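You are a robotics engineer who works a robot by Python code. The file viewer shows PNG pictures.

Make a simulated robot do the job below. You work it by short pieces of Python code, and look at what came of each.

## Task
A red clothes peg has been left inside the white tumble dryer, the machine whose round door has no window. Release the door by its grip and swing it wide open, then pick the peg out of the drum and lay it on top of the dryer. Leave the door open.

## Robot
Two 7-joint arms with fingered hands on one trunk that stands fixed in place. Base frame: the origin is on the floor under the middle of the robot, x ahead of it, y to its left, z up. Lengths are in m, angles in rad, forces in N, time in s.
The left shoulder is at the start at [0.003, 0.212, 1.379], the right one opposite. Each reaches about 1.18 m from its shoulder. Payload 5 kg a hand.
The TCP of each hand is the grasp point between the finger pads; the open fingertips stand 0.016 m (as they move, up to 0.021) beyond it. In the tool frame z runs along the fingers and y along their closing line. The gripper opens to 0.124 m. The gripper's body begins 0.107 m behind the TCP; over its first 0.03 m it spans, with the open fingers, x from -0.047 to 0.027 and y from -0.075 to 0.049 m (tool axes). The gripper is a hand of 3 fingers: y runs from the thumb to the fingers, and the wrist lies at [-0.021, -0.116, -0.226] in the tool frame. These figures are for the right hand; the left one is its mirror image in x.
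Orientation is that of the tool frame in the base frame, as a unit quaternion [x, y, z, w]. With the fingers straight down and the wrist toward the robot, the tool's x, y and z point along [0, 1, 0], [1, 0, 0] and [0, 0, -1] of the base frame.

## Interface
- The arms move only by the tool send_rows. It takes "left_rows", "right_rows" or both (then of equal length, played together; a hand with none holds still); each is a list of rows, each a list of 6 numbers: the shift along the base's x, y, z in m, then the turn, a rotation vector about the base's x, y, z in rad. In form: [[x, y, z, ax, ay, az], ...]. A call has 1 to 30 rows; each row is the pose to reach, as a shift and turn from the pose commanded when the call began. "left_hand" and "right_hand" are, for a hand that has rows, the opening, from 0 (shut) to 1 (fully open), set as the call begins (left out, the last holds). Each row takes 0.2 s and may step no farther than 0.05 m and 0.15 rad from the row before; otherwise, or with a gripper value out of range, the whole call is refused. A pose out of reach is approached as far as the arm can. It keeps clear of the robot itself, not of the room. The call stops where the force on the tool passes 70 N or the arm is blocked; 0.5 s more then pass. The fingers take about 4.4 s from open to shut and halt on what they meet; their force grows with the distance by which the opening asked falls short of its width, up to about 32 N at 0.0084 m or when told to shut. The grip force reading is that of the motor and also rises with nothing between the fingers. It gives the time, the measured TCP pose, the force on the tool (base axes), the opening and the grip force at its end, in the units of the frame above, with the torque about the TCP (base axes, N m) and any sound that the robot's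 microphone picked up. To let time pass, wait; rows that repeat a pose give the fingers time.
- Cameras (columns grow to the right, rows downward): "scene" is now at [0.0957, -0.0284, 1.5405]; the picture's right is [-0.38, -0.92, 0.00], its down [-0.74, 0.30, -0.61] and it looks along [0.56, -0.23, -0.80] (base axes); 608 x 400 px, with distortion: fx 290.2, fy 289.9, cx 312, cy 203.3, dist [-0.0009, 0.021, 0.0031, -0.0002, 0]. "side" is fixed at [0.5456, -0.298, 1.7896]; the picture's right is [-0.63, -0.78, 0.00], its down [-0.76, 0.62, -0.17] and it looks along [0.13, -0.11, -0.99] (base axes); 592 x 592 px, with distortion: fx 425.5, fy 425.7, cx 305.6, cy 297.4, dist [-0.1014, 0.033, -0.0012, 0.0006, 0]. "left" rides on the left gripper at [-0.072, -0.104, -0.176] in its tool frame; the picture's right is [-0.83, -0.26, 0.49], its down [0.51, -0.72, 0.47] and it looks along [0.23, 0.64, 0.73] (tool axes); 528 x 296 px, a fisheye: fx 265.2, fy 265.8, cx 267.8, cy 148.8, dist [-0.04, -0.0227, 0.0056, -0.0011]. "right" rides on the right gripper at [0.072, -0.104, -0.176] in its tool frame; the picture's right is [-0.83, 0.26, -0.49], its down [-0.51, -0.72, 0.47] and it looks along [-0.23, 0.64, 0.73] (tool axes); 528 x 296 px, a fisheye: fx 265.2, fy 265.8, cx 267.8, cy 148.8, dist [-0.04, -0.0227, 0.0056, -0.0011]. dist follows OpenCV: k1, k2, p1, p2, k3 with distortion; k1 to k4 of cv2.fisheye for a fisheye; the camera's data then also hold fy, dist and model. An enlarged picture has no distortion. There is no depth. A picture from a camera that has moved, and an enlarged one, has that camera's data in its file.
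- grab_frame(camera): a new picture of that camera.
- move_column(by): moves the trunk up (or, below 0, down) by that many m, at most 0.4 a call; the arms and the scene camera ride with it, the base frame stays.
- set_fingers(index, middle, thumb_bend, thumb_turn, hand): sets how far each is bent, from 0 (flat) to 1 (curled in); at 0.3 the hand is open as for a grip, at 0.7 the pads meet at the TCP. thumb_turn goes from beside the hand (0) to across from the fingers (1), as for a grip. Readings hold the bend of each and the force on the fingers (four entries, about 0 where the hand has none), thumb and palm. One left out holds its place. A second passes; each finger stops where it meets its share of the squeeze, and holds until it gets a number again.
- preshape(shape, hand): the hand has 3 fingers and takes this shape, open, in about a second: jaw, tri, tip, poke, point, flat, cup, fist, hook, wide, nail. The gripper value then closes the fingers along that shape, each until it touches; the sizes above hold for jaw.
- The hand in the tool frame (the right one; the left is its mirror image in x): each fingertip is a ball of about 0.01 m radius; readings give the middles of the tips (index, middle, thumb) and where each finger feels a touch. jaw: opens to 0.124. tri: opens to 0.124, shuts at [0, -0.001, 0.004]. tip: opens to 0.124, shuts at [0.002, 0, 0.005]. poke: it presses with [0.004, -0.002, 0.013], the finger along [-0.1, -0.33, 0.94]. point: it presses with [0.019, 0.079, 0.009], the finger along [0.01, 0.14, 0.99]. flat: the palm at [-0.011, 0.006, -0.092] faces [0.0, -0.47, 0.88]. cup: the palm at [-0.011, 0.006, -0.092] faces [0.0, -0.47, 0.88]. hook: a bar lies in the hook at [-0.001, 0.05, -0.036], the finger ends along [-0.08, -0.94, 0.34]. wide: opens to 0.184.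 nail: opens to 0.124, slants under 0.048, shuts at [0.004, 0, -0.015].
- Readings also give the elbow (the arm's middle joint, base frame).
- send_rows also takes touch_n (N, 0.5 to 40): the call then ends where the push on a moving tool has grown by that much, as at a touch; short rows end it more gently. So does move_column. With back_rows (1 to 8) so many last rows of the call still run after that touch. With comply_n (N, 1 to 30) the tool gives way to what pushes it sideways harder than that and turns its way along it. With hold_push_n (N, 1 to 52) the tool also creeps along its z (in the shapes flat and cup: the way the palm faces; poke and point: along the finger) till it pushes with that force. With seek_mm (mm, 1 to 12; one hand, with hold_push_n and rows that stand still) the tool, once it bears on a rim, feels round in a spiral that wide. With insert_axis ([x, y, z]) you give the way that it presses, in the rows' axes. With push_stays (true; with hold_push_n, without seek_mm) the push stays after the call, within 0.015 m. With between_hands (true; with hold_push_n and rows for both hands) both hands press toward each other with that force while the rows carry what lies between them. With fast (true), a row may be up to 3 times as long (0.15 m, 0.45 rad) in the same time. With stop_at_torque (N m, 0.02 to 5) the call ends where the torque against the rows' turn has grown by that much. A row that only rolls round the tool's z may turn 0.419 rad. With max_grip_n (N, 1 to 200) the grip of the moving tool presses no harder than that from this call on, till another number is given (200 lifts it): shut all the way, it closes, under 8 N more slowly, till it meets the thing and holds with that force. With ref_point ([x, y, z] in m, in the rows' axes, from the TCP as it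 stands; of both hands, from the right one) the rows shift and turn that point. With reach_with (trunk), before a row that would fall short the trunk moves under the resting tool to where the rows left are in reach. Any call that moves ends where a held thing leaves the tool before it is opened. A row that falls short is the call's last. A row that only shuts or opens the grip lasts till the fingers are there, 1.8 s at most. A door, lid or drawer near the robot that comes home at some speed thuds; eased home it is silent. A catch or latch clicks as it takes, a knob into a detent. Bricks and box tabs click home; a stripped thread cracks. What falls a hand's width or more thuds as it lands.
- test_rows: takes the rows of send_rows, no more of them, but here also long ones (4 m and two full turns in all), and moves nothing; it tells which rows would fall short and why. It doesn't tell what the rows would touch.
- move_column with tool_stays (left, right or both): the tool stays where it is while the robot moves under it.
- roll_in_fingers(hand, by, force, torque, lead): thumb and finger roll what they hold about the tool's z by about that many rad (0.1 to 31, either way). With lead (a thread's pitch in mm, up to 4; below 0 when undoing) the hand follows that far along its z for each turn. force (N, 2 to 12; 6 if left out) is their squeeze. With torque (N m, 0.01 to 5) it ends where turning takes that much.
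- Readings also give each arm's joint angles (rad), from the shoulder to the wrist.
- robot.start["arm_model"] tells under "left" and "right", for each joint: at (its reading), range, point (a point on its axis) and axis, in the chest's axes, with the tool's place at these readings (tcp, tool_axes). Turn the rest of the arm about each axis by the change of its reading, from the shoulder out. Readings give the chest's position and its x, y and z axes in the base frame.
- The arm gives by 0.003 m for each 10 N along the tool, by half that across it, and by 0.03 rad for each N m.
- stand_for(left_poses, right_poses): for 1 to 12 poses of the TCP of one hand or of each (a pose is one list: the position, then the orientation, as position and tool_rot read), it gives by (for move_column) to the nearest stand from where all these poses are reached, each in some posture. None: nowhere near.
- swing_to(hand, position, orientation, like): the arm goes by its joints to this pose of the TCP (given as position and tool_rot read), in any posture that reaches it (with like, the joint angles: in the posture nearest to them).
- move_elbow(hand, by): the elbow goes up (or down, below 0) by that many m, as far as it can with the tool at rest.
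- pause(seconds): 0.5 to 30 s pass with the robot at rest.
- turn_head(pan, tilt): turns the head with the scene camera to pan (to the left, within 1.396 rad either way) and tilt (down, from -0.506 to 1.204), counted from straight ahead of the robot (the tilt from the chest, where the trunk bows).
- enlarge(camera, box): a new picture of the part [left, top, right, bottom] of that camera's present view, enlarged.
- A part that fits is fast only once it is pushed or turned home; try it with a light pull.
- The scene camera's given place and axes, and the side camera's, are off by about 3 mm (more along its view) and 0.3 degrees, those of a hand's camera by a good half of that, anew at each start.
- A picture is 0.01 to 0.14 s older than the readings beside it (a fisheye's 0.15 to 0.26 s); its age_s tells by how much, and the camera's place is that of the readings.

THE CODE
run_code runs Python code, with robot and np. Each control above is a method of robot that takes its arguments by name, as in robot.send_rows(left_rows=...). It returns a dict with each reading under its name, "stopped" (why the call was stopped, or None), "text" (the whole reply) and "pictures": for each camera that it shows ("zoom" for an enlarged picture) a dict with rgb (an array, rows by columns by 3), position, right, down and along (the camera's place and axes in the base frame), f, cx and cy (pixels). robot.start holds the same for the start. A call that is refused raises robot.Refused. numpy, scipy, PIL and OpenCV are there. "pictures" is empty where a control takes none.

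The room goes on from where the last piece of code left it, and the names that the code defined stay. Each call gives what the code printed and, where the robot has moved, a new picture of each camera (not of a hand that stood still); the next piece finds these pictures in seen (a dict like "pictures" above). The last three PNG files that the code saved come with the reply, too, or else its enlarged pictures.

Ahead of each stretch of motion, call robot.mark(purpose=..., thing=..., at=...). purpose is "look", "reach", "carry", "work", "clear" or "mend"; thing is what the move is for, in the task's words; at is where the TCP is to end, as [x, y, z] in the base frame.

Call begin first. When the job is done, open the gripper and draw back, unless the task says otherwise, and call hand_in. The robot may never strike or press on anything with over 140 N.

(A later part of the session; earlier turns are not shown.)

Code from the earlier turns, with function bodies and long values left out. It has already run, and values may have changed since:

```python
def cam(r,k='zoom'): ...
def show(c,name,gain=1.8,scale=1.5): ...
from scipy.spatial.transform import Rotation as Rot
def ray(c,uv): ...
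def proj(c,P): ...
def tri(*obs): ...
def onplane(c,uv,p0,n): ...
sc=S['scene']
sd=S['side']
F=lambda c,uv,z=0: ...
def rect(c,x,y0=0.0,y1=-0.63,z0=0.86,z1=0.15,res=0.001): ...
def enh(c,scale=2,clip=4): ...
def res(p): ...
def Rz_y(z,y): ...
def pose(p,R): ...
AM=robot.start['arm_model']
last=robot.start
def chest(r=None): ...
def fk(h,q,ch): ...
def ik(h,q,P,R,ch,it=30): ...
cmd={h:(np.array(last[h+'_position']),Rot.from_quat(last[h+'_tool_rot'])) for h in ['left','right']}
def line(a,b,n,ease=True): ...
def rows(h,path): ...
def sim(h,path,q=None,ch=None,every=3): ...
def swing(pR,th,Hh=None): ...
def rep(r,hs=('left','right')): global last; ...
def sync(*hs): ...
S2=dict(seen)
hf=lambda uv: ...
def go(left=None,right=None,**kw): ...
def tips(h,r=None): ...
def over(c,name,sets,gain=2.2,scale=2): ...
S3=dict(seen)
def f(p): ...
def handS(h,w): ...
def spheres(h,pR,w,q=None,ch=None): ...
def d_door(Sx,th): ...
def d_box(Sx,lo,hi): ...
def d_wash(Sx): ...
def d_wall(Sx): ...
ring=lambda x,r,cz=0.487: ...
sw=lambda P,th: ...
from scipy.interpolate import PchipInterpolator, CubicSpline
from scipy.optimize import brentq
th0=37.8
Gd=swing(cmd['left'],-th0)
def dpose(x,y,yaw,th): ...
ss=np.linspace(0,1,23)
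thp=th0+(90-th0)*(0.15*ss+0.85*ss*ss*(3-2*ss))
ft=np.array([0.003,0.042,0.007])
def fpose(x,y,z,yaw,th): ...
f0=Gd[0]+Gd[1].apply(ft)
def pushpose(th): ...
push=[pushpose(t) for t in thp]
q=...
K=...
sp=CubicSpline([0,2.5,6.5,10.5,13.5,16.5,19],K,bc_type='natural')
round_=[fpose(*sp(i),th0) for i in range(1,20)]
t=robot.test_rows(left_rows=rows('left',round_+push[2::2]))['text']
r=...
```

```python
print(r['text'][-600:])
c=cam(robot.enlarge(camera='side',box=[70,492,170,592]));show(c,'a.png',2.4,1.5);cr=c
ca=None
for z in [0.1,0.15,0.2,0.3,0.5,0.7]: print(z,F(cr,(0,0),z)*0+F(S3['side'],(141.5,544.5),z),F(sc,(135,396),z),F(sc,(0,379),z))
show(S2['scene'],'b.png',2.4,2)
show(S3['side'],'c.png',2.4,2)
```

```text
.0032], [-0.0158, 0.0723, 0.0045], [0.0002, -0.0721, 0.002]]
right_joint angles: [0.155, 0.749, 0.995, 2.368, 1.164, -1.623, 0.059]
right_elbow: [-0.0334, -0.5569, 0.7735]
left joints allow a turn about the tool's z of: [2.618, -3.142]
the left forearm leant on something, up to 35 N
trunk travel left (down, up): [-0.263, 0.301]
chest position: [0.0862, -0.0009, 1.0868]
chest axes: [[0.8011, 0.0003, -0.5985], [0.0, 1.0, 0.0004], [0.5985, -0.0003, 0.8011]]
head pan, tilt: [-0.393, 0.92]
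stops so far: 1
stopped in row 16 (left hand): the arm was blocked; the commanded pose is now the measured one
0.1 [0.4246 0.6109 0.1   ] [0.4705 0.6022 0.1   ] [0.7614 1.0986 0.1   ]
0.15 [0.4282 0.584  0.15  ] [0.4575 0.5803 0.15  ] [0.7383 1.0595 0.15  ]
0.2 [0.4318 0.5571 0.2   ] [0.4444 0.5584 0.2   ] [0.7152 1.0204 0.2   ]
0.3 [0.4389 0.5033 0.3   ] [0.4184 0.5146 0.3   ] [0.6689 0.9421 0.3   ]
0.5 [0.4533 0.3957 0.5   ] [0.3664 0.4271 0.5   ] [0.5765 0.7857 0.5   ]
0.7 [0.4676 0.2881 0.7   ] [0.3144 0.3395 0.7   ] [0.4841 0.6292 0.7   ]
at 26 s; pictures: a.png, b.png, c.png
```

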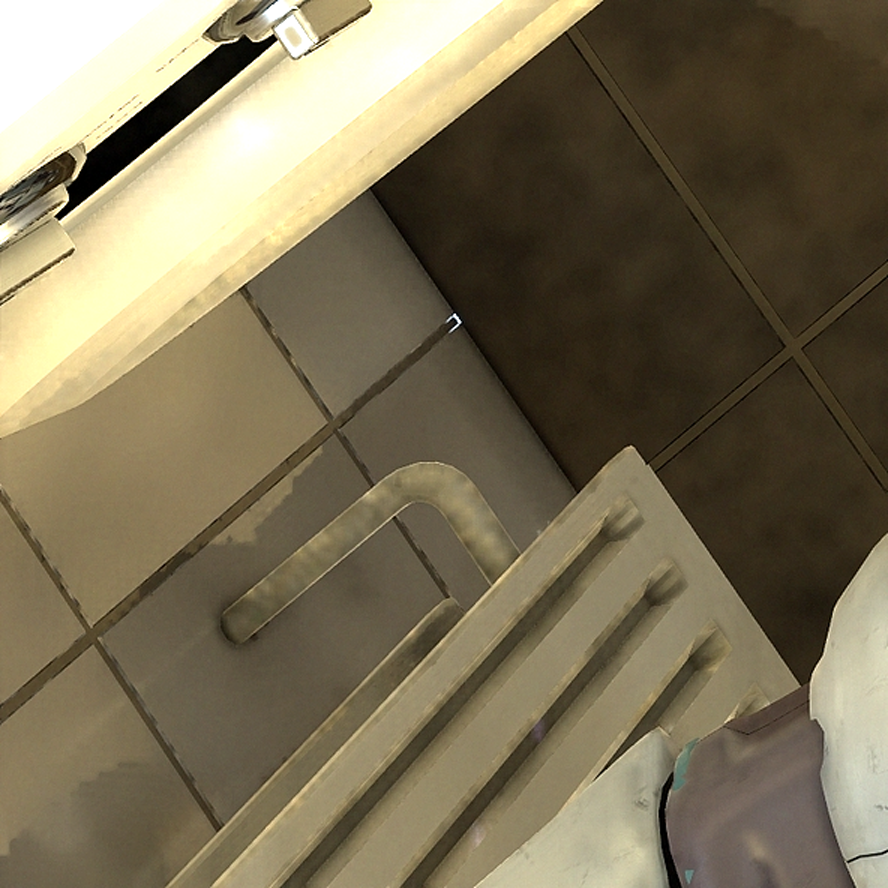

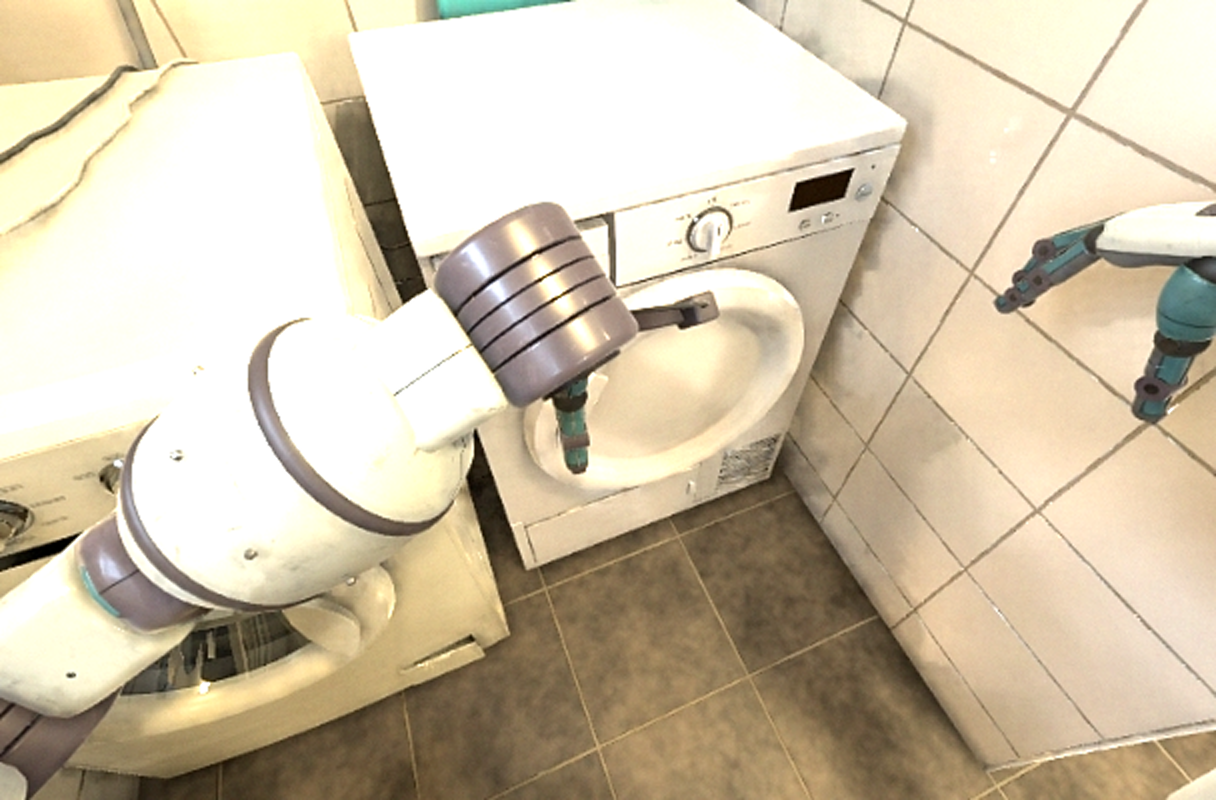

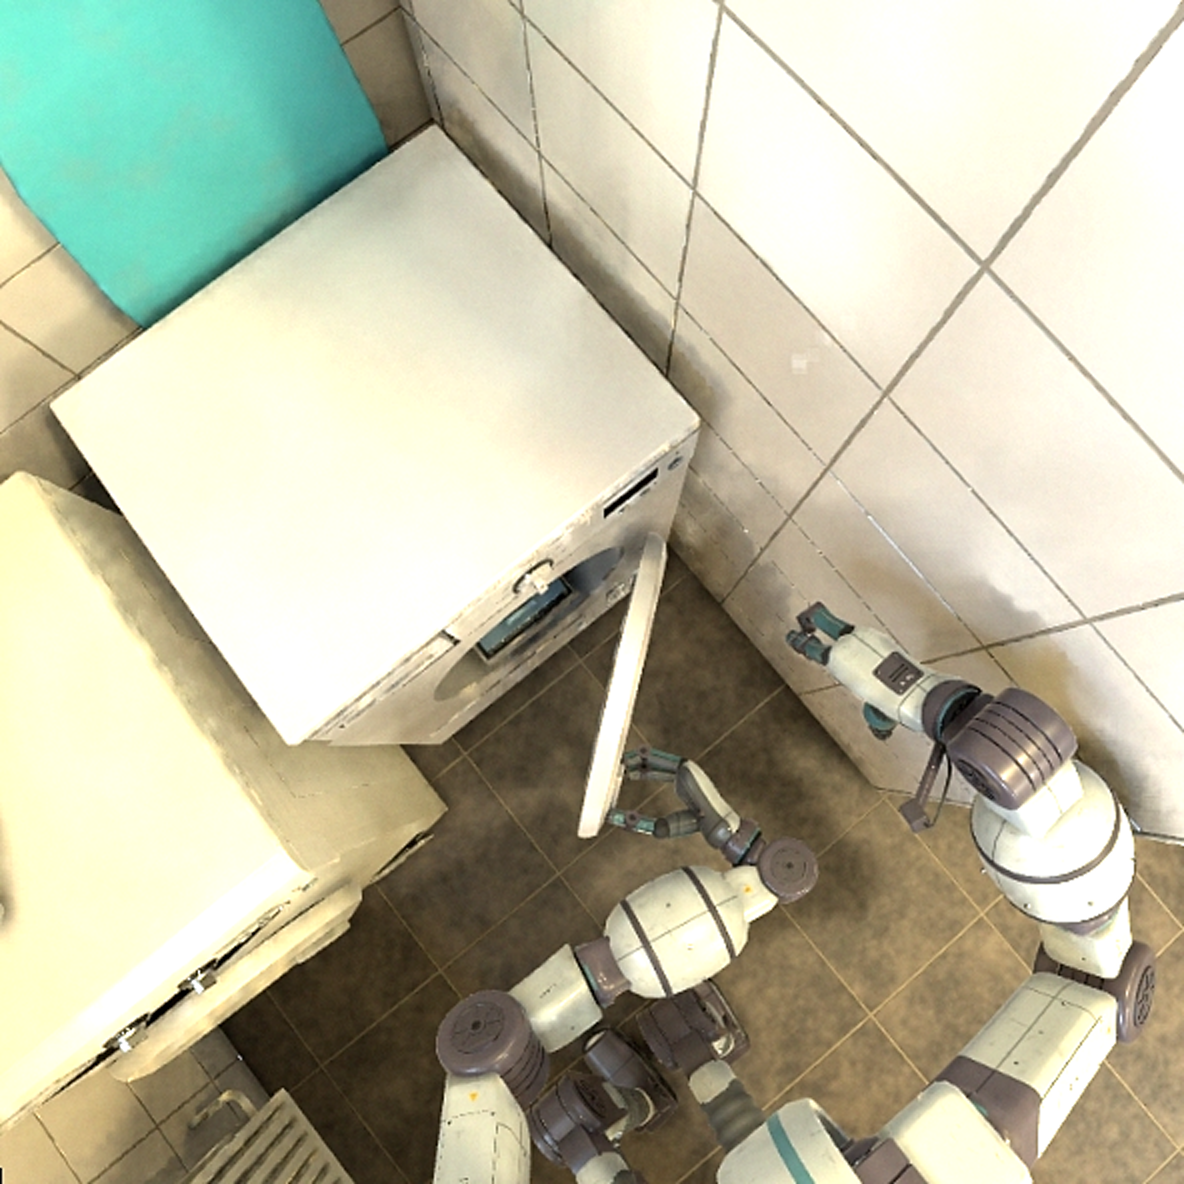

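```python
def d_rad(Sx): return np.minimum(d_box(Sx,[-0.6,0.54,0.2],[0.44,0.7,1.2]),d_box(Sx,[-0.6,0.69,0],[1.4,0.9,2.4]))
def CH(x,z,s): c=np.sqrt(1-s*s);return (np.array([x,0,z]),np.array([[c,0,-s],[0,1,0],[s,0,c]]).T)
ch0=CH(-0.0174,1.3823,0.1172);ch1=CH(0.086,1.087,0.598)
def swiv(h,q,ch):
    p,Rm,pts,axs=fk(h,q,ch);Sd,E,W=pts[1],pts[3],pts[5];u=(W-Sd)/np.linalg.norm(W-Sd)
    e=E-Sd-u*((E-Sd)@u);dn=np.array([0,0,-1.]);dn=dn-u*(dn@u);dn/=np.linalg.norm(dn);o=np.cross(u,dn)*(1 if h=='left' else -1)
    J=np.vstack([np.cross(axs,p-pts).T,axs.T]);n=np.linalg.svd(J)[2][-1];n*=np.sign(n[1])
    rg=np.array(AM[h]['range'])
    return np.degrees(np.arctan2(e@o,e@dn)),n,n@(np.array(q)-rg.mean(1)),n@(np.array(q)-np.array(AM[h]['at']))
D=[('left',AM['left']['at'],ch0),('left',[1.538,0.298,-1.138,2.21,0.391,-2.011,1.304],ch1),('left',[1.642,0.223,-2.04,1.707,-0.611,-1.328,-0.005],ch1),('left',[1.669,0.222,-2.021,1.649,-0.59,-1.258,0.017],ch1),('left',[1.176,-0.239,-1.801,1.36,-0.745,-2.009,-0.209],ch1),('left',last['left_joint angles'],ch1),('right',AM['right']['at'],ch0),('right',last['right_joint angles'],ch1)]
for d in D: print(d[0],swiv(*d))
def ik_sw(h,q,pR,ch,phi):
    q,e=ik(h,q,*pR,ch)
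    for _ in range(25):
        s,n,*_x=swiv(h,q,ch)
        if abs(s-phi)<0.5:break
        g=(swiv(h,q+0.01*n,ch)[0]-s)/0.01
        q,e=ik(h,q+np.clip((phi-s)/g,-0.2,0.2)*n,*pR,ch)
    return q,e
cur=swing(cmd['left'],-th0);fc=cur[0]+cur[1].apply(ft);yc=np.degrees((cur[1]*Gd[1].inv()).as_rotvec());print(fc,yc)
for k in [(*fc,yc[2]),(0.815,-0.105,0.60,-68),(0.835,-0.15,0.59,-74),(0.835,-0.175,0.565,-78)]:
    pR=fpose(*k,th0)
    for phi in [95,105,115,125,135]:
        q,e=ik_sw('left',last['left_joint angles'],pR,ch1,phi);Sx=spheres('left',pR,0.065,q)
        print(phi,'door %.3f wash %.3f rad %.3f'%(d_door(Sx,th0).min(),d_wash(Sx).min(),d_rad(Sx).min()),'elb',Sx[-4,:3].round(3),'wr',Sx[0,:3].round(3))
```

```text
left (np.float64(69.54491496437166), array([ 0.5138,  0.1198, -0.5485, -0.0001,  0.3703,  0.2985,  0.4412]), np.float64(1.1588168872123474), np.float64(0.0))
left (np.float64(52.857035344176325), array([ 0.4724,  0.2085, -0.4332, -0.0001,  0.4557,  0.2031,  0.5448]), np.float64(1.107326351409729), np.float64(-0.18243398007611394))
left (np.float64(86.2011795480144), array([-0.458 ,  0.2266,  0.5767,  0.0001, -0.3223,  0.3092, -0.4548]), np.float64(-1.918891888071236), np.float64(0.5397639769434925))
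left (np.float64(88.414846221247), array([-0.4541,  0.2142,  0.5927,  0.0001, -0.3097,  0.2947, -0.4625]), np.float64(-1.9236864901009307), np.float64(0.5241558126595555))
left (np.float64(43.55136281519169), array([-0.4037,  0.092 ,  0.4348,  0.0001, -0.6545,  0.2945, -0.3526]), np.float64(-1.0432897269254553), np.float64(1.143699132017101))
left (np.float64(70.7130704897157), array([-0.5433,  0.169 ,  0.6162,  0.0001, -0.0136,  0.4293, -0.3348]), np.float64(-1.795525640448498), np.float64(0.560770206665078))
right (np.float64(39.79168254335229), array([-0.543 ,  0.4548,  0.0361, -0.    ,  0.2972,  0.5388,  0.344 ]), np.float64(-0.17294661981133222), np.float64(0.0))
right (np.float64(46.16322819632471), array([-0.6662,  0.3167,  0.1589, -0.    ,  0.2083,  0.5714,  0.2464]), np.float64(-0.11644992056795718), np.float64(-0.038034513015087285))
[ 0.7774 -0.0623  0.5761] [ -0.362    0.3353 -66.934 ]
95 door 0.023 wash 0.041 rad 0.079 elb [0.481 0.392 0.843] wr [0.285 0.053 0.638]
105 door 0.023 wash 0.020 rad 0.135 elb [0.517 0.345 0.875] wr [0.285 0.053 0.638]
115 door 0.023 wash 0.021 rad 0.175 elb [0.537 0.309 0.896] wr [0.285 0.053 0.638]
125 door 0.023 wash 0.021 rad 0.175 elb [0.536 0.309 0.896] wr [0.285 0.053 0.638]
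135 door 0.023 wash 0.021 rad 0.175 elb [0.536 0.309 0.896] wr [0.285 0.053 0.638]
95 door 0.008 wash 0.048 rad 0.054 elb [0.479 0.417 0.861] wr [0.344 0.046 0.661]
105 door 0.008 wash 0.036 rad 0.105 elb [0.516 0.377 0.899] wr [0.344 0.046 0.661]
115 door 0.008 wash 0.029 rad 0.161 elb [0.546 0.329 0.935] wr [0.344 0.046 0.661]
125 door 0.008 wash 0.032 rad 0.194 elb [0.558 0.299 0.955] wr [0.344 0.046 0.661]
135 door 0.008 wash 0.032 rad 0.194 elb [0.558 0.299 0.955] wr [0.344 0.046 0.661]
95 door 0.007 wash 0.053 rad 0.044 elb [0.473 0.426 0.86 ] wr [0.41  0.041 0.651]
105 door 0.007 wash 0.031 rad 0.090 elb [0.511 0.392 0.901] wr [0.41  0.041 0.651]
115 door 0.007 wash 0.024 rad 0.141 elb [0.541 0.349 0.94 ] wr [0.41  0.041 0.651]
125 door 0.007 wash 0.028 rad 0.192 elb [0.562 0.302 0.974] wr [0.41  0.041 0.651]
135 door 0.007 wash 0.027 rad 0.202 elb [0.565 0.293 0.98 ] wr [0.41  0.041 0.651]
95 door 0.010 wash 0.049 rad 0.058 elb [0.475 0.412 0.85 ] wr [0.441 0.032 0.626]
105 door 0.010 wash 0.024 rad 0.099 elb [0.51  0.381 0.889] wr [0.441 0.032 0.626]
115 door 0.010 wash 0.011 rad 0.147 elb [0.539 0.342 0.926] wr [0.441 0.032 0.626]
125 door 0.010 wash 0.010 rad 0.198 elb [0.561 0.295 0.961] wr [0.441 0.032 0.626]
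135 door 0.010 wash 0.008 rad 0.212 elb [0.565 0.281 0.971] wr [0.441 0.032 0.626]
at 26 s; pictures: none, as the robot has not moved
```

```python
def elb_range(h,W,ch,phis):
    Sd=ch[0]+ch[1]@np.array(AM[h]['point'][1]);P=np.array(AM[h]['point']);a=np.linalg.norm(P[3]-P[1]);b=np.linalg.norm(P[5]-P[3])
    d=np.linalg.norm(W-Sd);u=(W-Sd)/d;l=(a*a-b*b+d*d)/(2*d);rr=np.sqrt(max(a*a-l*l,0))
    dn=np.array([0,0,-1.]);dn=dn-u*(dn@u);dn/=np.linalg.norm(dn);o=np.cross(u,dn)*(1 if h=='left' else -1)
    ph=np.radians(phis)[:,None]
    return Sd+u*l+rr*(np.cos(ph)*dn+np.sin(ph)*o)
K=np.array([[*fc,yc[2]],[0.778,-0.09,0.625,-58],[0.808,-0.15,0.675,-56],[0.845,-0.205,0.665,-61],[0.858,-0.235,0.635,-68]])
sp=CubicSpline([0,3,6,9,12],K,bc_type='natural')
round_=[fpose(*sp(i),th0) for i in range(1,13)]
def pushpose(th):
    s=(th-th0)/(92-th0);yaw=-71+(-155+71)*s;y=-0.24+0.09*s;z=0.625-0.07*min(1,s*1.6)
    x=brentq(lambda x:d_door(spheres('left',fpose(x,y,z,yaw,th),0.065),th).min(),0.755,0.95)
    return fpose(x,y,z,yaw,th)
push=[pushpose(t) for t in thp]
for i,(pR,th) in enumerate(zip([cmd['left']]+round_+push,[th0]*(1+len(round_))+list(thp))):
    Sx=spheres('left',pR,0.065);dd=d_door(Sx,th);E=elb_range('left',Sx[0,:3],ch1,np.arange(55,96,5.));E=np.c_[E,np.full(len(E),0.075)]
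    print(i,'%.0f'%th,pR[0].round(3),'door %.3f (%d) rad %.3f wash %.3f'%(dd.min(),dd.argmin(),d_rad(E).min(),d_wash(E).min()),'wr',Sx[0,:3].round(3))
print(robot.test_rows(left_rows=rows('left',round_+push[2::2]))['text'])
print('knobs',tri((sc,(152,256)),(S3['scene'],(69,243)),(sd,(103,494))),tri((sc,(112,270)),(sd,(62,523))))
```

```text
0 38 [ 0.477 -0.108  0.59 ] door 0.023 (13) rad -0.024 wash 0.042 wr [0.285 0.054 0.637]
1 38 [ 0.477 -0.114  0.605] door 0.020 (13) rad -0.008 wash 0.026 wr [0.276 0.035 0.653]
2 38 [ 0.48  -0.121  0.621] door 0.017 (13) rad 0.010 wash 0.016 wr [0.271 0.017 0.669]
3 38 [ 0.488 -0.129  0.639] door 0.012 (13) rad 0.028 wash 0.013 wr [0.273 0.    0.686]
4 38 [ 0.503 -0.139  0.659] door 0.007 (13) rad 0.042 wash 0.015 wr [ 0.285 -0.016  0.706]
5 38 [ 0.523 -0.149  0.677] door 0.004 (14) rad 0.053 wash 0.016 wr [ 0.304 -0.028  0.724]
6 38 [ 0.547 -0.158  0.689] door -0.005 (14) rad 0.060 wash 0.019 wr [ 0.328 -0.037  0.736]
7 38 [ 0.571 -0.166  0.692] door -0.001 (18) rad 0.063 wash 0.022 wr [ 0.355 -0.04   0.739]
8 38 [ 0.594 -0.173  0.688] door 0.003 (19) rad 0.063 wash 0.024 wr [ 0.381 -0.041  0.735]
9 38 [ 0.613 -0.179  0.679] door 0.004 (4) rad 0.061 wash 0.026 wr [ 0.406 -0.039  0.726]
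10 38 [ 0.628 -0.184  0.67 ] door 0.004 (4) rad 0.060 wash 0.027 wr [ 0.426 -0.036  0.717]
11 38 [ 0.638 -0.19   0.66 ] door 0.009 (4) rad 0.060 wash 0.029 wr [ 0.443 -0.033  0.707]
12 38 [ 0.647 -0.195  0.649] door 0.016 (4) rad 0.060 wash 0.029 wr [ 0.458 -0.03   0.696]
13 38 [ 0.636 -0.212  0.639] door -0.000 (4) rad 0.067 wash 0.025 wr [ 0.456 -0.037  0.686]
14 38 [ 0.631 -0.213  0.638] door -0.000 (4) rad 0.067 wash 0.024 wr [ 0.452 -0.038  0.685]
15 40 [ 0.622 -0.216  0.636] door -0.000 (4) rad 0.068 wash 0.023 wr [ 0.445 -0.039  0.683]
16 41 [ 0.61  -0.221  0.632] door 0.000 (4) rad 0.069 wash 0.021 wr [ 0.436 -0.041  0.68 ]
17 43 [ 0.595 -0.227  0.628] door -0.000 (19) rad 0.072 wash 0.019 wr [ 0.424 -0.044  0.676]
18 45 [ 0.579 -0.234  0.624] door -0.000 (18) rad 0.074 wash 0.017 wr [ 0.413 -0.047  0.671]
19 48 [ 0.563 -0.242  0.618] door -0.000 (18) rad 0.077 wash 0.014 wr [ 0.401 -0.051  0.665]
20 51 [ 0.545 -0.252  0.612] door -0.000 (18) rad 0.082 wash 0.011 wr [ 0.388 -0.056  0.659]
21 54 [ 0.527 -0.264  0.606] door -0.000 (18) rad 0.089 wash 0.008 wr [ 0.376 -0.064  0.653]
22 57 [ 0.507 -0.278  0.599] door -0.000 (18) rad 0.099 wash 0.005 wr [ 0.363 -0.074  0.646]
23 61 [ 0.489 -0.295  0.592] door -0.000 (18) rad 0.112 wash 0.003 wr [ 0.351 -0.086  0.64 ]
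24 64 [ 0.47  -0.314  0.585] door 0.000 (18) rad 0.128 wash 0.001 wr [ 0.339 -0.101  0.633]
25 67 [ 0.453 -0.335  0.578] door -0.000 (18) rad 0.147 wash 0.001 wr [ 0.329 -0.117  0.626]
26 71 [ 0.438 -0.356  0.572] door 0.000 (18) rad 0.168 wash 0.002 wr [ 0.321 -0.135  0.619]
27 74 [ 0.424 -0.378  0.569] door -0.000 (17) rad 0.188 wash 0.004 wr [ 0.314 -0.153  0.616]
28 77 [ 0.413 -0.398  0.569] door -0.000 (17) rad 0.206 wash 0.006 wr [ 0.309 -0.17   0.616]
29 80 [ 0.404 -0.418  0.569] door -0.000 (17) rad 0.225 wash 0.009 wr [ 0.306 -0.187  0.616]
30 82 [ 0.396 -0.437  0.569] door -0.000 (17) rad 0.242 wash 0.012 wr [ 0.304 -0.204  0.616]
31 85 [ 0.39  -0.454  0.569] door -0.000 (16) rad 0.257 wash 0.016 wr [ 0.303 -0.219  0.616]
32 87 [ 0.385 -0.468  0.569] door -0.000 (16) rad 0.270 wash 0.021 wr [ 0.303 -0.231  0.616]
33 88 [ 0.382 -0.479  0.569] door 0.000 (16) rad 0.280 wash 0.024 wr [ 0.303 -0.241  0.616]
34 89 [ 0.379 -0.487  0.569] door -0.000 (16) rad 0.287 wash 0.027 wr [ 0.304 -0.248  0.616]
35 90 [ 0.378 -0.491  0.569] door -0.000 (16) rad 0.291 wash 0.029 wr [ 0.304 -0.252  0.616]
every row is in reach
left fingertips at the last pose, as now bent (base frame): [[0.357, -0.519, 0.544], [0.348, -0.523, 0.566], [0.411, -0.467, 0.588]]
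knobs (array([0.6181, 0.2429, 0.7951]), array([0.0022, 0.0011, 0.0013])) (array([0.6235, 0.3541, 0.7918]), array([0.005, 0.005]))
at 26 s; pictures: scene, side
```

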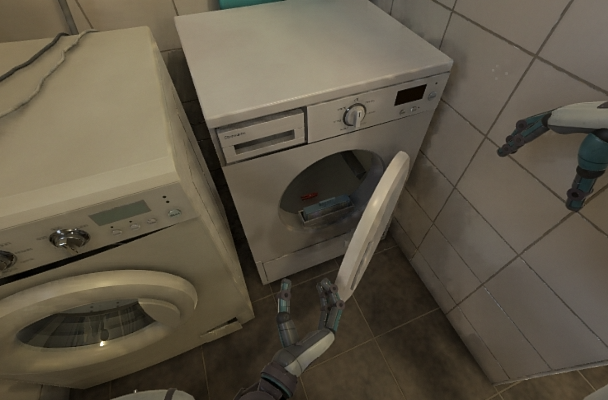

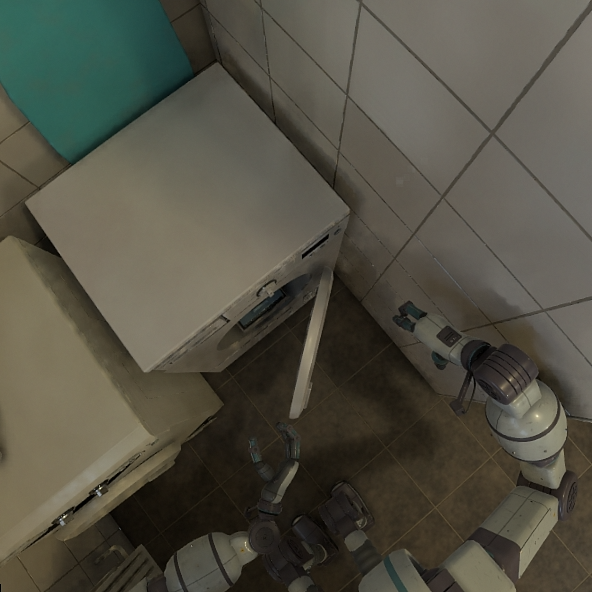

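```python
K=np.array([[*fc,yc[2]],[0.780,-0.086,0.63,-58],[0.820,-0.14,0.68,-57],[0.856,-0.19,0.668,-62],[0.860,-0.22,0.635,-68]])
sp=CubicSpline([0,3,6,9,12],K,bc_type='natural')
round_=[fpose(*sp(i),th0) for i in range(1,13)]
def pushpose(th):
    s=(th-th0)/(92-th0);yaw=-71+(-155+71)*s;y=-0.225+0.075*s;z=0.625-0.07*min(1,s*1.6)
    x=brentq(lambda x:d_door(spheres('left',fpose(x,y,z,yaw,th),0.065),th).min(),0.755,0.95)
    return fpose(x,y,z,yaw,th)
push=[pushpose(t) for t in thp]
for pR in round_:
    Sx=spheres('left',pR,0.065);E=elb_range('left',Sx[0,:3],ch1,np.arange(55,96,5.));E=np.c_[E,np.full(len(E),0.075)]
    print('%.3f %.3f'%(d_door(Sx,th0).min(),d_rad(E).min()),end=' | ')
t=robot.test_rows(left_rows=rows('left',round_+push[2::2]))['text'];print(t)
if t.startswith('every'):
    robot.mark(purpose='mend',thing='the dryer door',at=list(map(float,round_[-1][0])))
    r=go(left=round_)
    m2=cam(robot.enlarge(camera='side',box=[60,250,400,590]));show(m2,'a.png',1.8,1.8)
```

```text
0.022 -0.008 | 0.020 0.008 | 0.018 0.023 | 0.016 0.032 | 0.014 0.037 | 0.010 0.040 | 0.016 0.041 | 0.018 0.040 | 0.019 0.040 | 0.019 0.041 | 0.017 0.043 | 0.018 0.047 | every row is in reach
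left fingertips at the last pose, as now bent (base frame): [[0.356, -0.519, 0.544], [0.348, -0.523, 0.566], [0.41, -0.467, 0.588]]
t 28.8 stopped None chest [0.0863, -0.0005, 1.0874] [0.8013, 0.0, -0.5983] [-0.263, 0.301]
left {'position': [0.6397, -0.1811, 0.6481], 'tool_rot': [0.625, -0.249, 0.738, -0.042], 'force': [-1.3, 0.4, 0.7], 'wrist_torque': [0.02, 0.01, 0.0], 'width': 0.0646, 'finger_force': 0.0, 'shape': 'jaw', 'bend': [0.49, 0.49, 0.49, 1.0], 'finger forces': [0.0, 0.0, 0.0, 0.0, 0.0, 0.0], 'fingertips': [[-0.0084, 0.0417, 0.0052], [0.0156, 0.0425, 0.0055], [-0.0003, -0.0438, 0.0044]], 'joint angles': [1.538, 0.508, -1.745, 1.983, -0.693, -0.681, -0.34], 'elbow': [0.4362, 0.413, 0.7997], "joints allow a turn about the tool's z of": [2.269, -0.524]}
{'the left forearm leant on something, up to 9 N': '', 'stops so far': 1}
left off [ 0.0005  0.0008 -0.0012] [-0.     -0.0036 -0.0005]
at 29 s; pictures: scene, left, side, a.png
```

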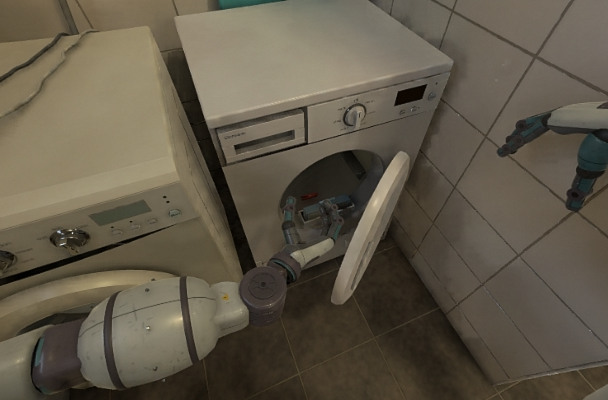

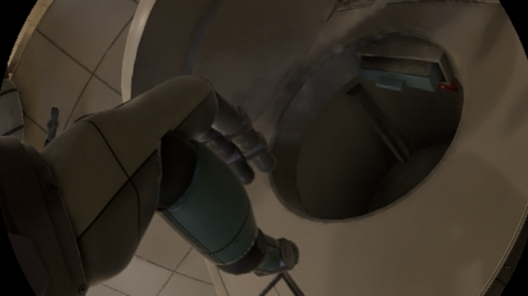

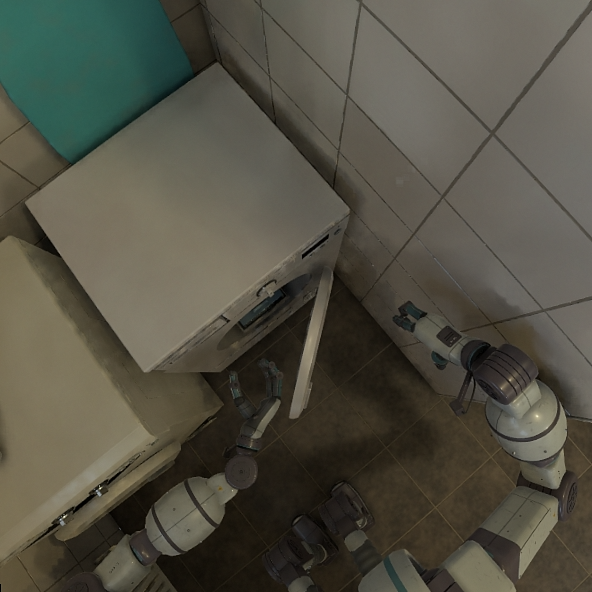

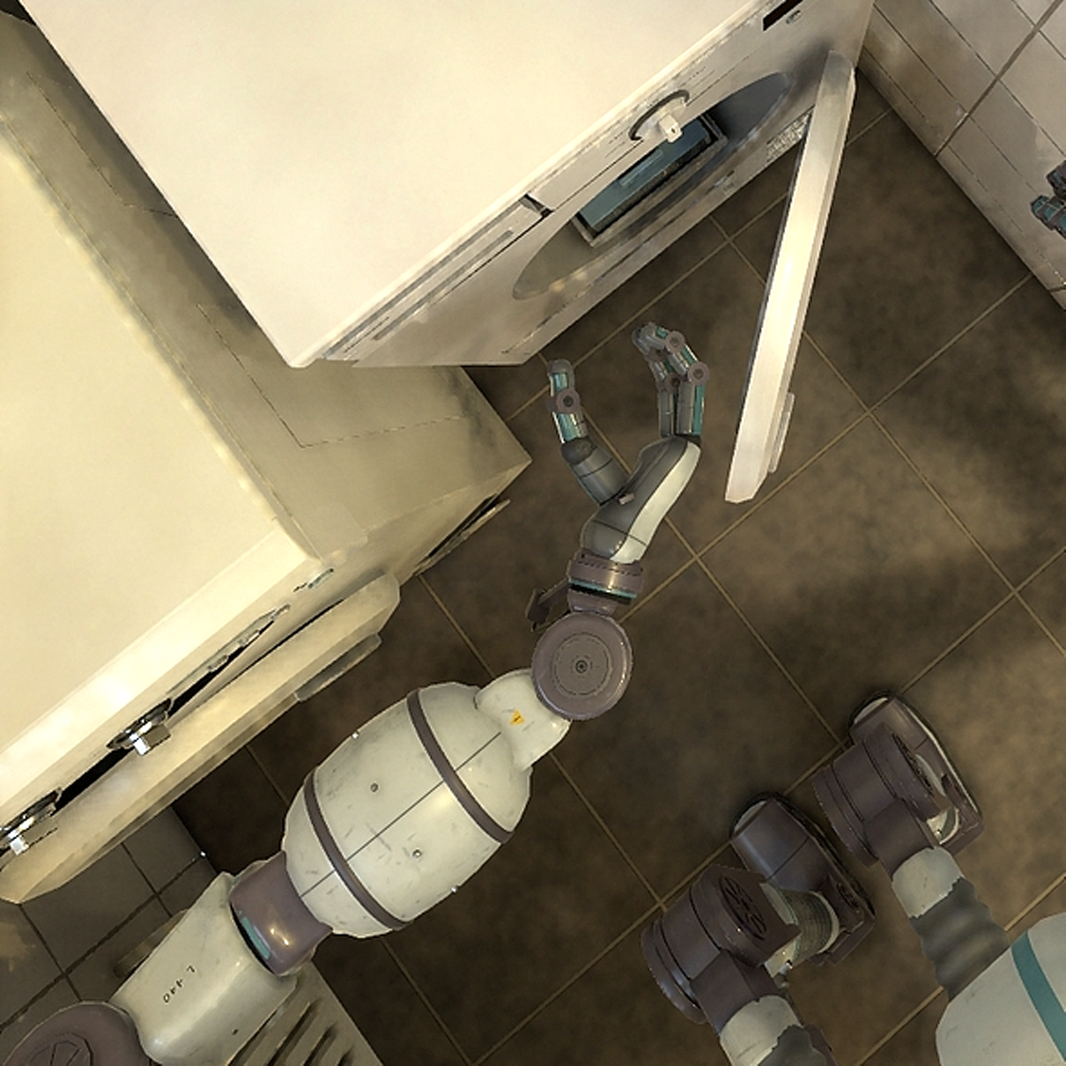

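```python
n1=cam(robot.enlarge(camera='left',box=[420,60,475,115]));show(n1,'a.png',4,1.5)
n2=cam(robot.enlarge(camera='left',box=[265,25,470,230]));show(n2,'b.png',4,2)
robot.mark(purpose='work',thing='the dryer door',at=list(map(float,push[-1][0])))
r=go(left=[line(cmd['left'],push[0],2)[0]]+push)
m2=cam(robot.enlarge(camera='side',box=[260,240,460,440]));over(m2,'c.png',[(sw(ring(0.76,0.235),90),(255,0,0))],gain=1.8,scale=1.8)
```

```text
t 34.0 stopped None chest [0.0861, -0.0005, 1.0872] [0.8013, 0.0, -0.5982] [-0.263, 0.301]
left {'position': [0.3773, -0.4914, 0.5692], 'tool_rot': [0.534, -0.41, 0.722, 0.162], 'force': [0.9, -0.2, -0.3], 'wrist_torque': [0.02, -0.01, -0.03], 'width': 0.065, 'finger_force': 0.2, 'shape': 'jaw', 'bend': [0.49, 0.49, 0.48, 1.0], 'finger forces': [0.0, 0.3, 0.1, 0.0, 0.0, 0.0], 'fingertips': [[-0.0084, 0.0417, 0.0052], [0.0159, 0.0416, 0.0052], [-0.0003, -0.0438, 0.0044]], 'touch': [None, [0.0179, 0.0634, -0.0011], None], 'joint angles': [1.384, -0.026, -1.913, 1.634, -0.789, -0.415, -0.407], 'elbow': [0.4135, 0.165, 0.7125], "joints allow a turn about the tool's z of": [2.967, -0.349]}
{'stops so far': 1}
left off [-0.0003 -0.     -0.0001] [-0.0034 -0.0018 -0.0006]
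at 34 s; pictures: scene, left, side, a.png, b.png, c.png
```

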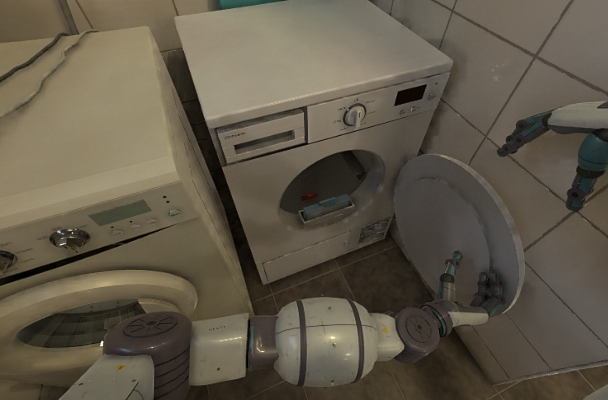

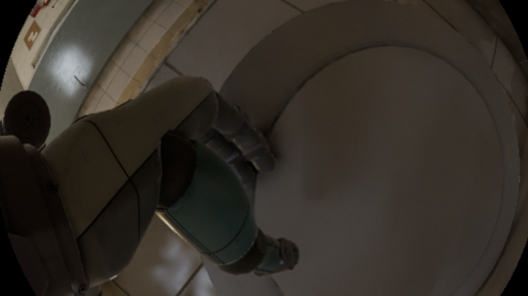

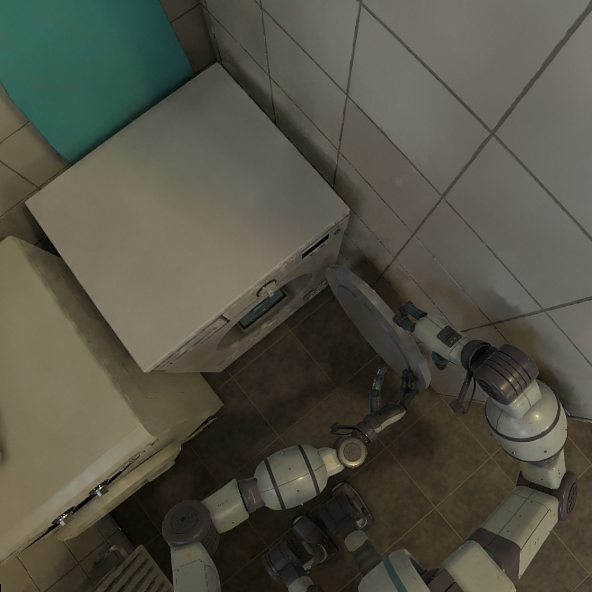

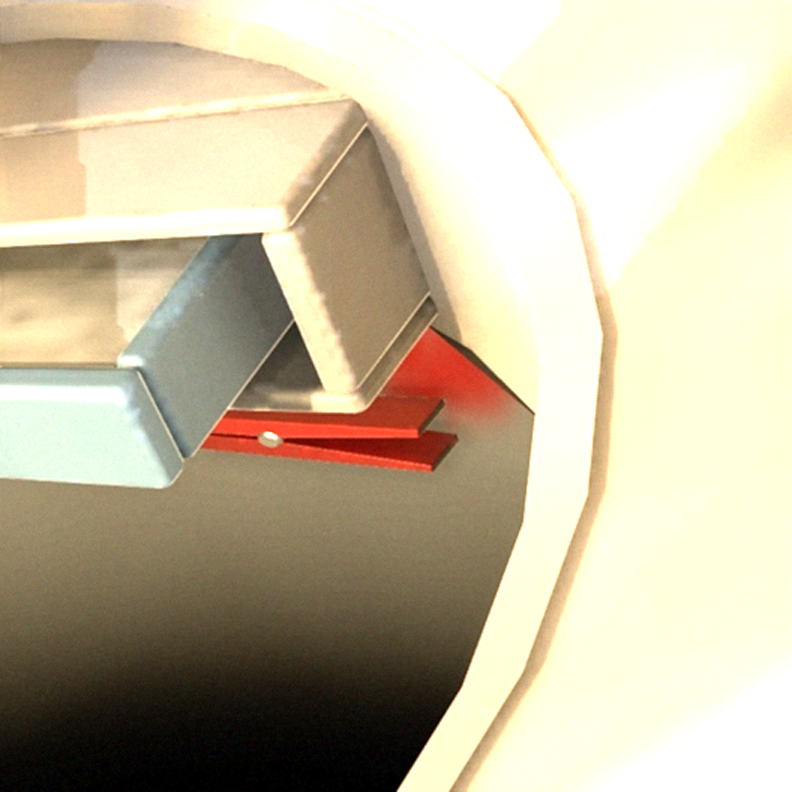

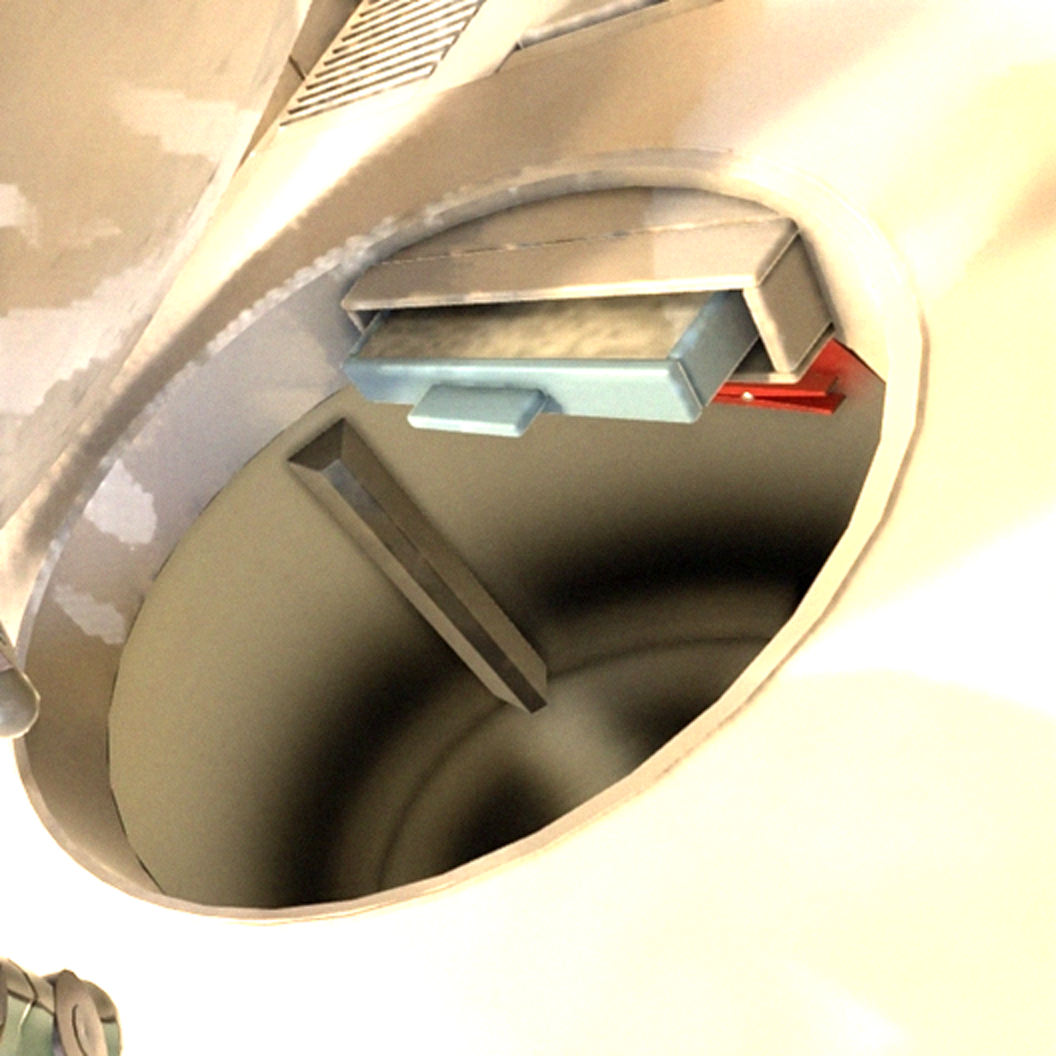

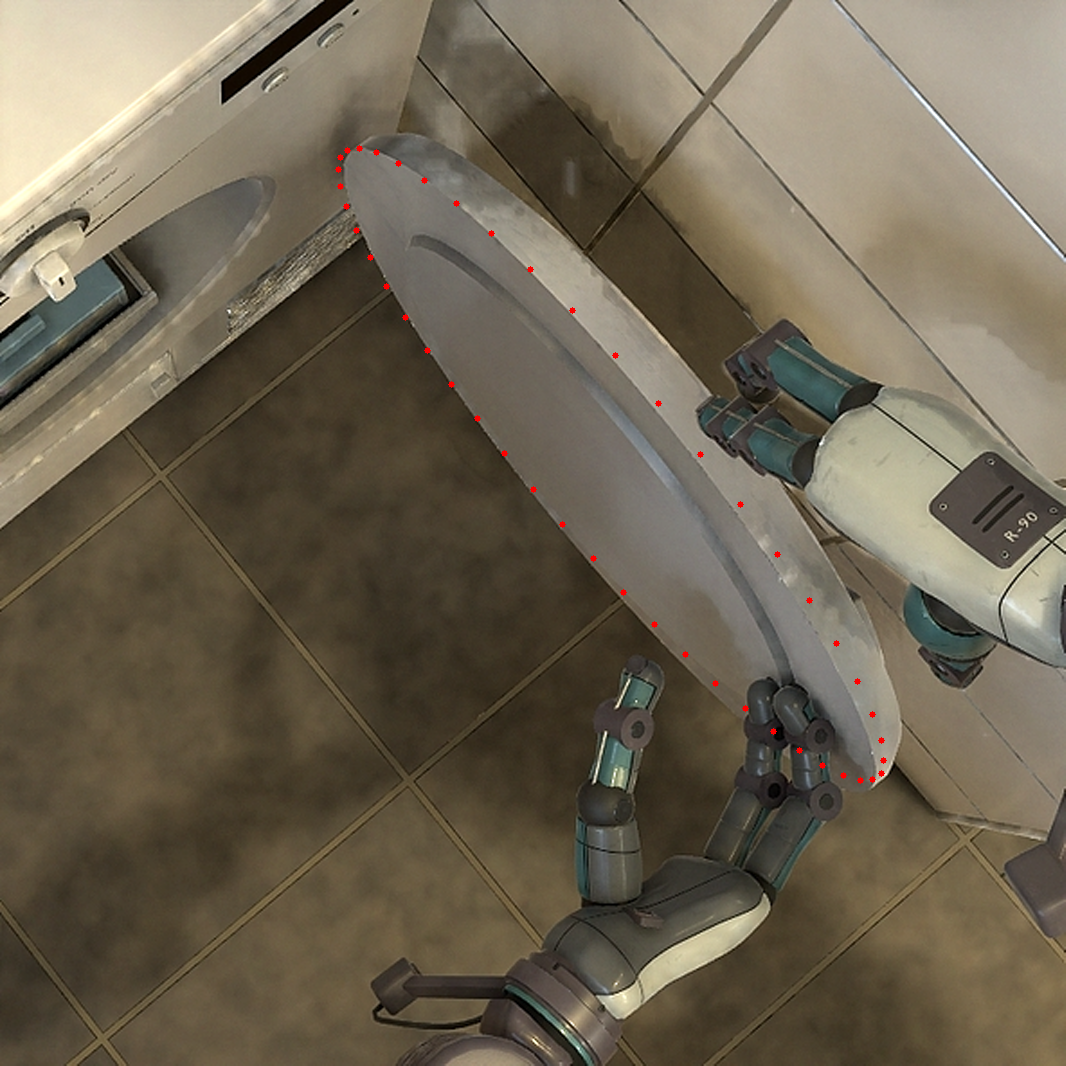

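```python
p0,R0=cmd['left']
path=[(p0+np.array([0.002,-0.064,0])*s,R0) for s in np.linspace(0,1,9)[1:]]
t=robot.test_rows(left_rows=rows('left',path))['text'];print(t)
robot.mark(purpose='work',thing='the dryer door',at=list(map(float,path[-1][0])))
r=go(left=path,touch_n=6)
m2=cam(robot.enlarge(camera='side',box=[260,240,460,440]));over(m2,'c.png',[(sw(ring(0.76,0.235),98),(255,0,0))],gain=1.8,scale=1.5)
n3=cam(robot.enlarge(camera='scene',box=[290,178,350,218]));show(n3,'a.png',3,2)
n4=cam(robot.enlarge(camera='right',box=[100,20,240,160]));show(n4,'b.png',3,2)
```

```text
every row is in reach
left fingertips at the last pose, as now bent (base frame): [[0.358, -0.583, 0.544], [0.349, -0.588, 0.567], [0.412, -0.531, 0.588]]
t 37.1 stopped None chest [0.0862, -0.0004, 1.0868] [0.8011, -0.0001, -0.5986] [-0.263, 0.301]
left {'position': [0.3794, -0.5545, 0.5687], 'tool_rot': [0.534, -0.409, 0.722, 0.162], 'force': [0.2, 0.0, 0.6], 'wrist_torque': [0.0, -0.01, -0.04], 'width': 0.0654, 'finger_force': 0.0, 'shape': 'jaw', 'bend': [0.49, 0.49, 0.48, 1.0], 'finger forces': [0.0, 0.1, 0.0, 0.1, 0.0, 0.0], 'fingertips': [[-0.0084, 0.0417, 0.0052], [0.0151, 0.0425, 0.0055], [-0.0003, -0.0438, 0.0044]], 'joint angles': [1.246, -0.122, -1.768, 1.48, -0.627, -0.298, -0.696], 'elbow': [0.3661, 0.1174, 0.6832], "joints allow a turn about the tool's z of": [2.094, -0.698]}
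{'stops so far': 1}
left off [-0.0002  0.0009 -0.0006] [-0.0048 -0.0015  0.0005]
at 37 s; pictures: scene, left, side, c.png, a.png, b.png
```

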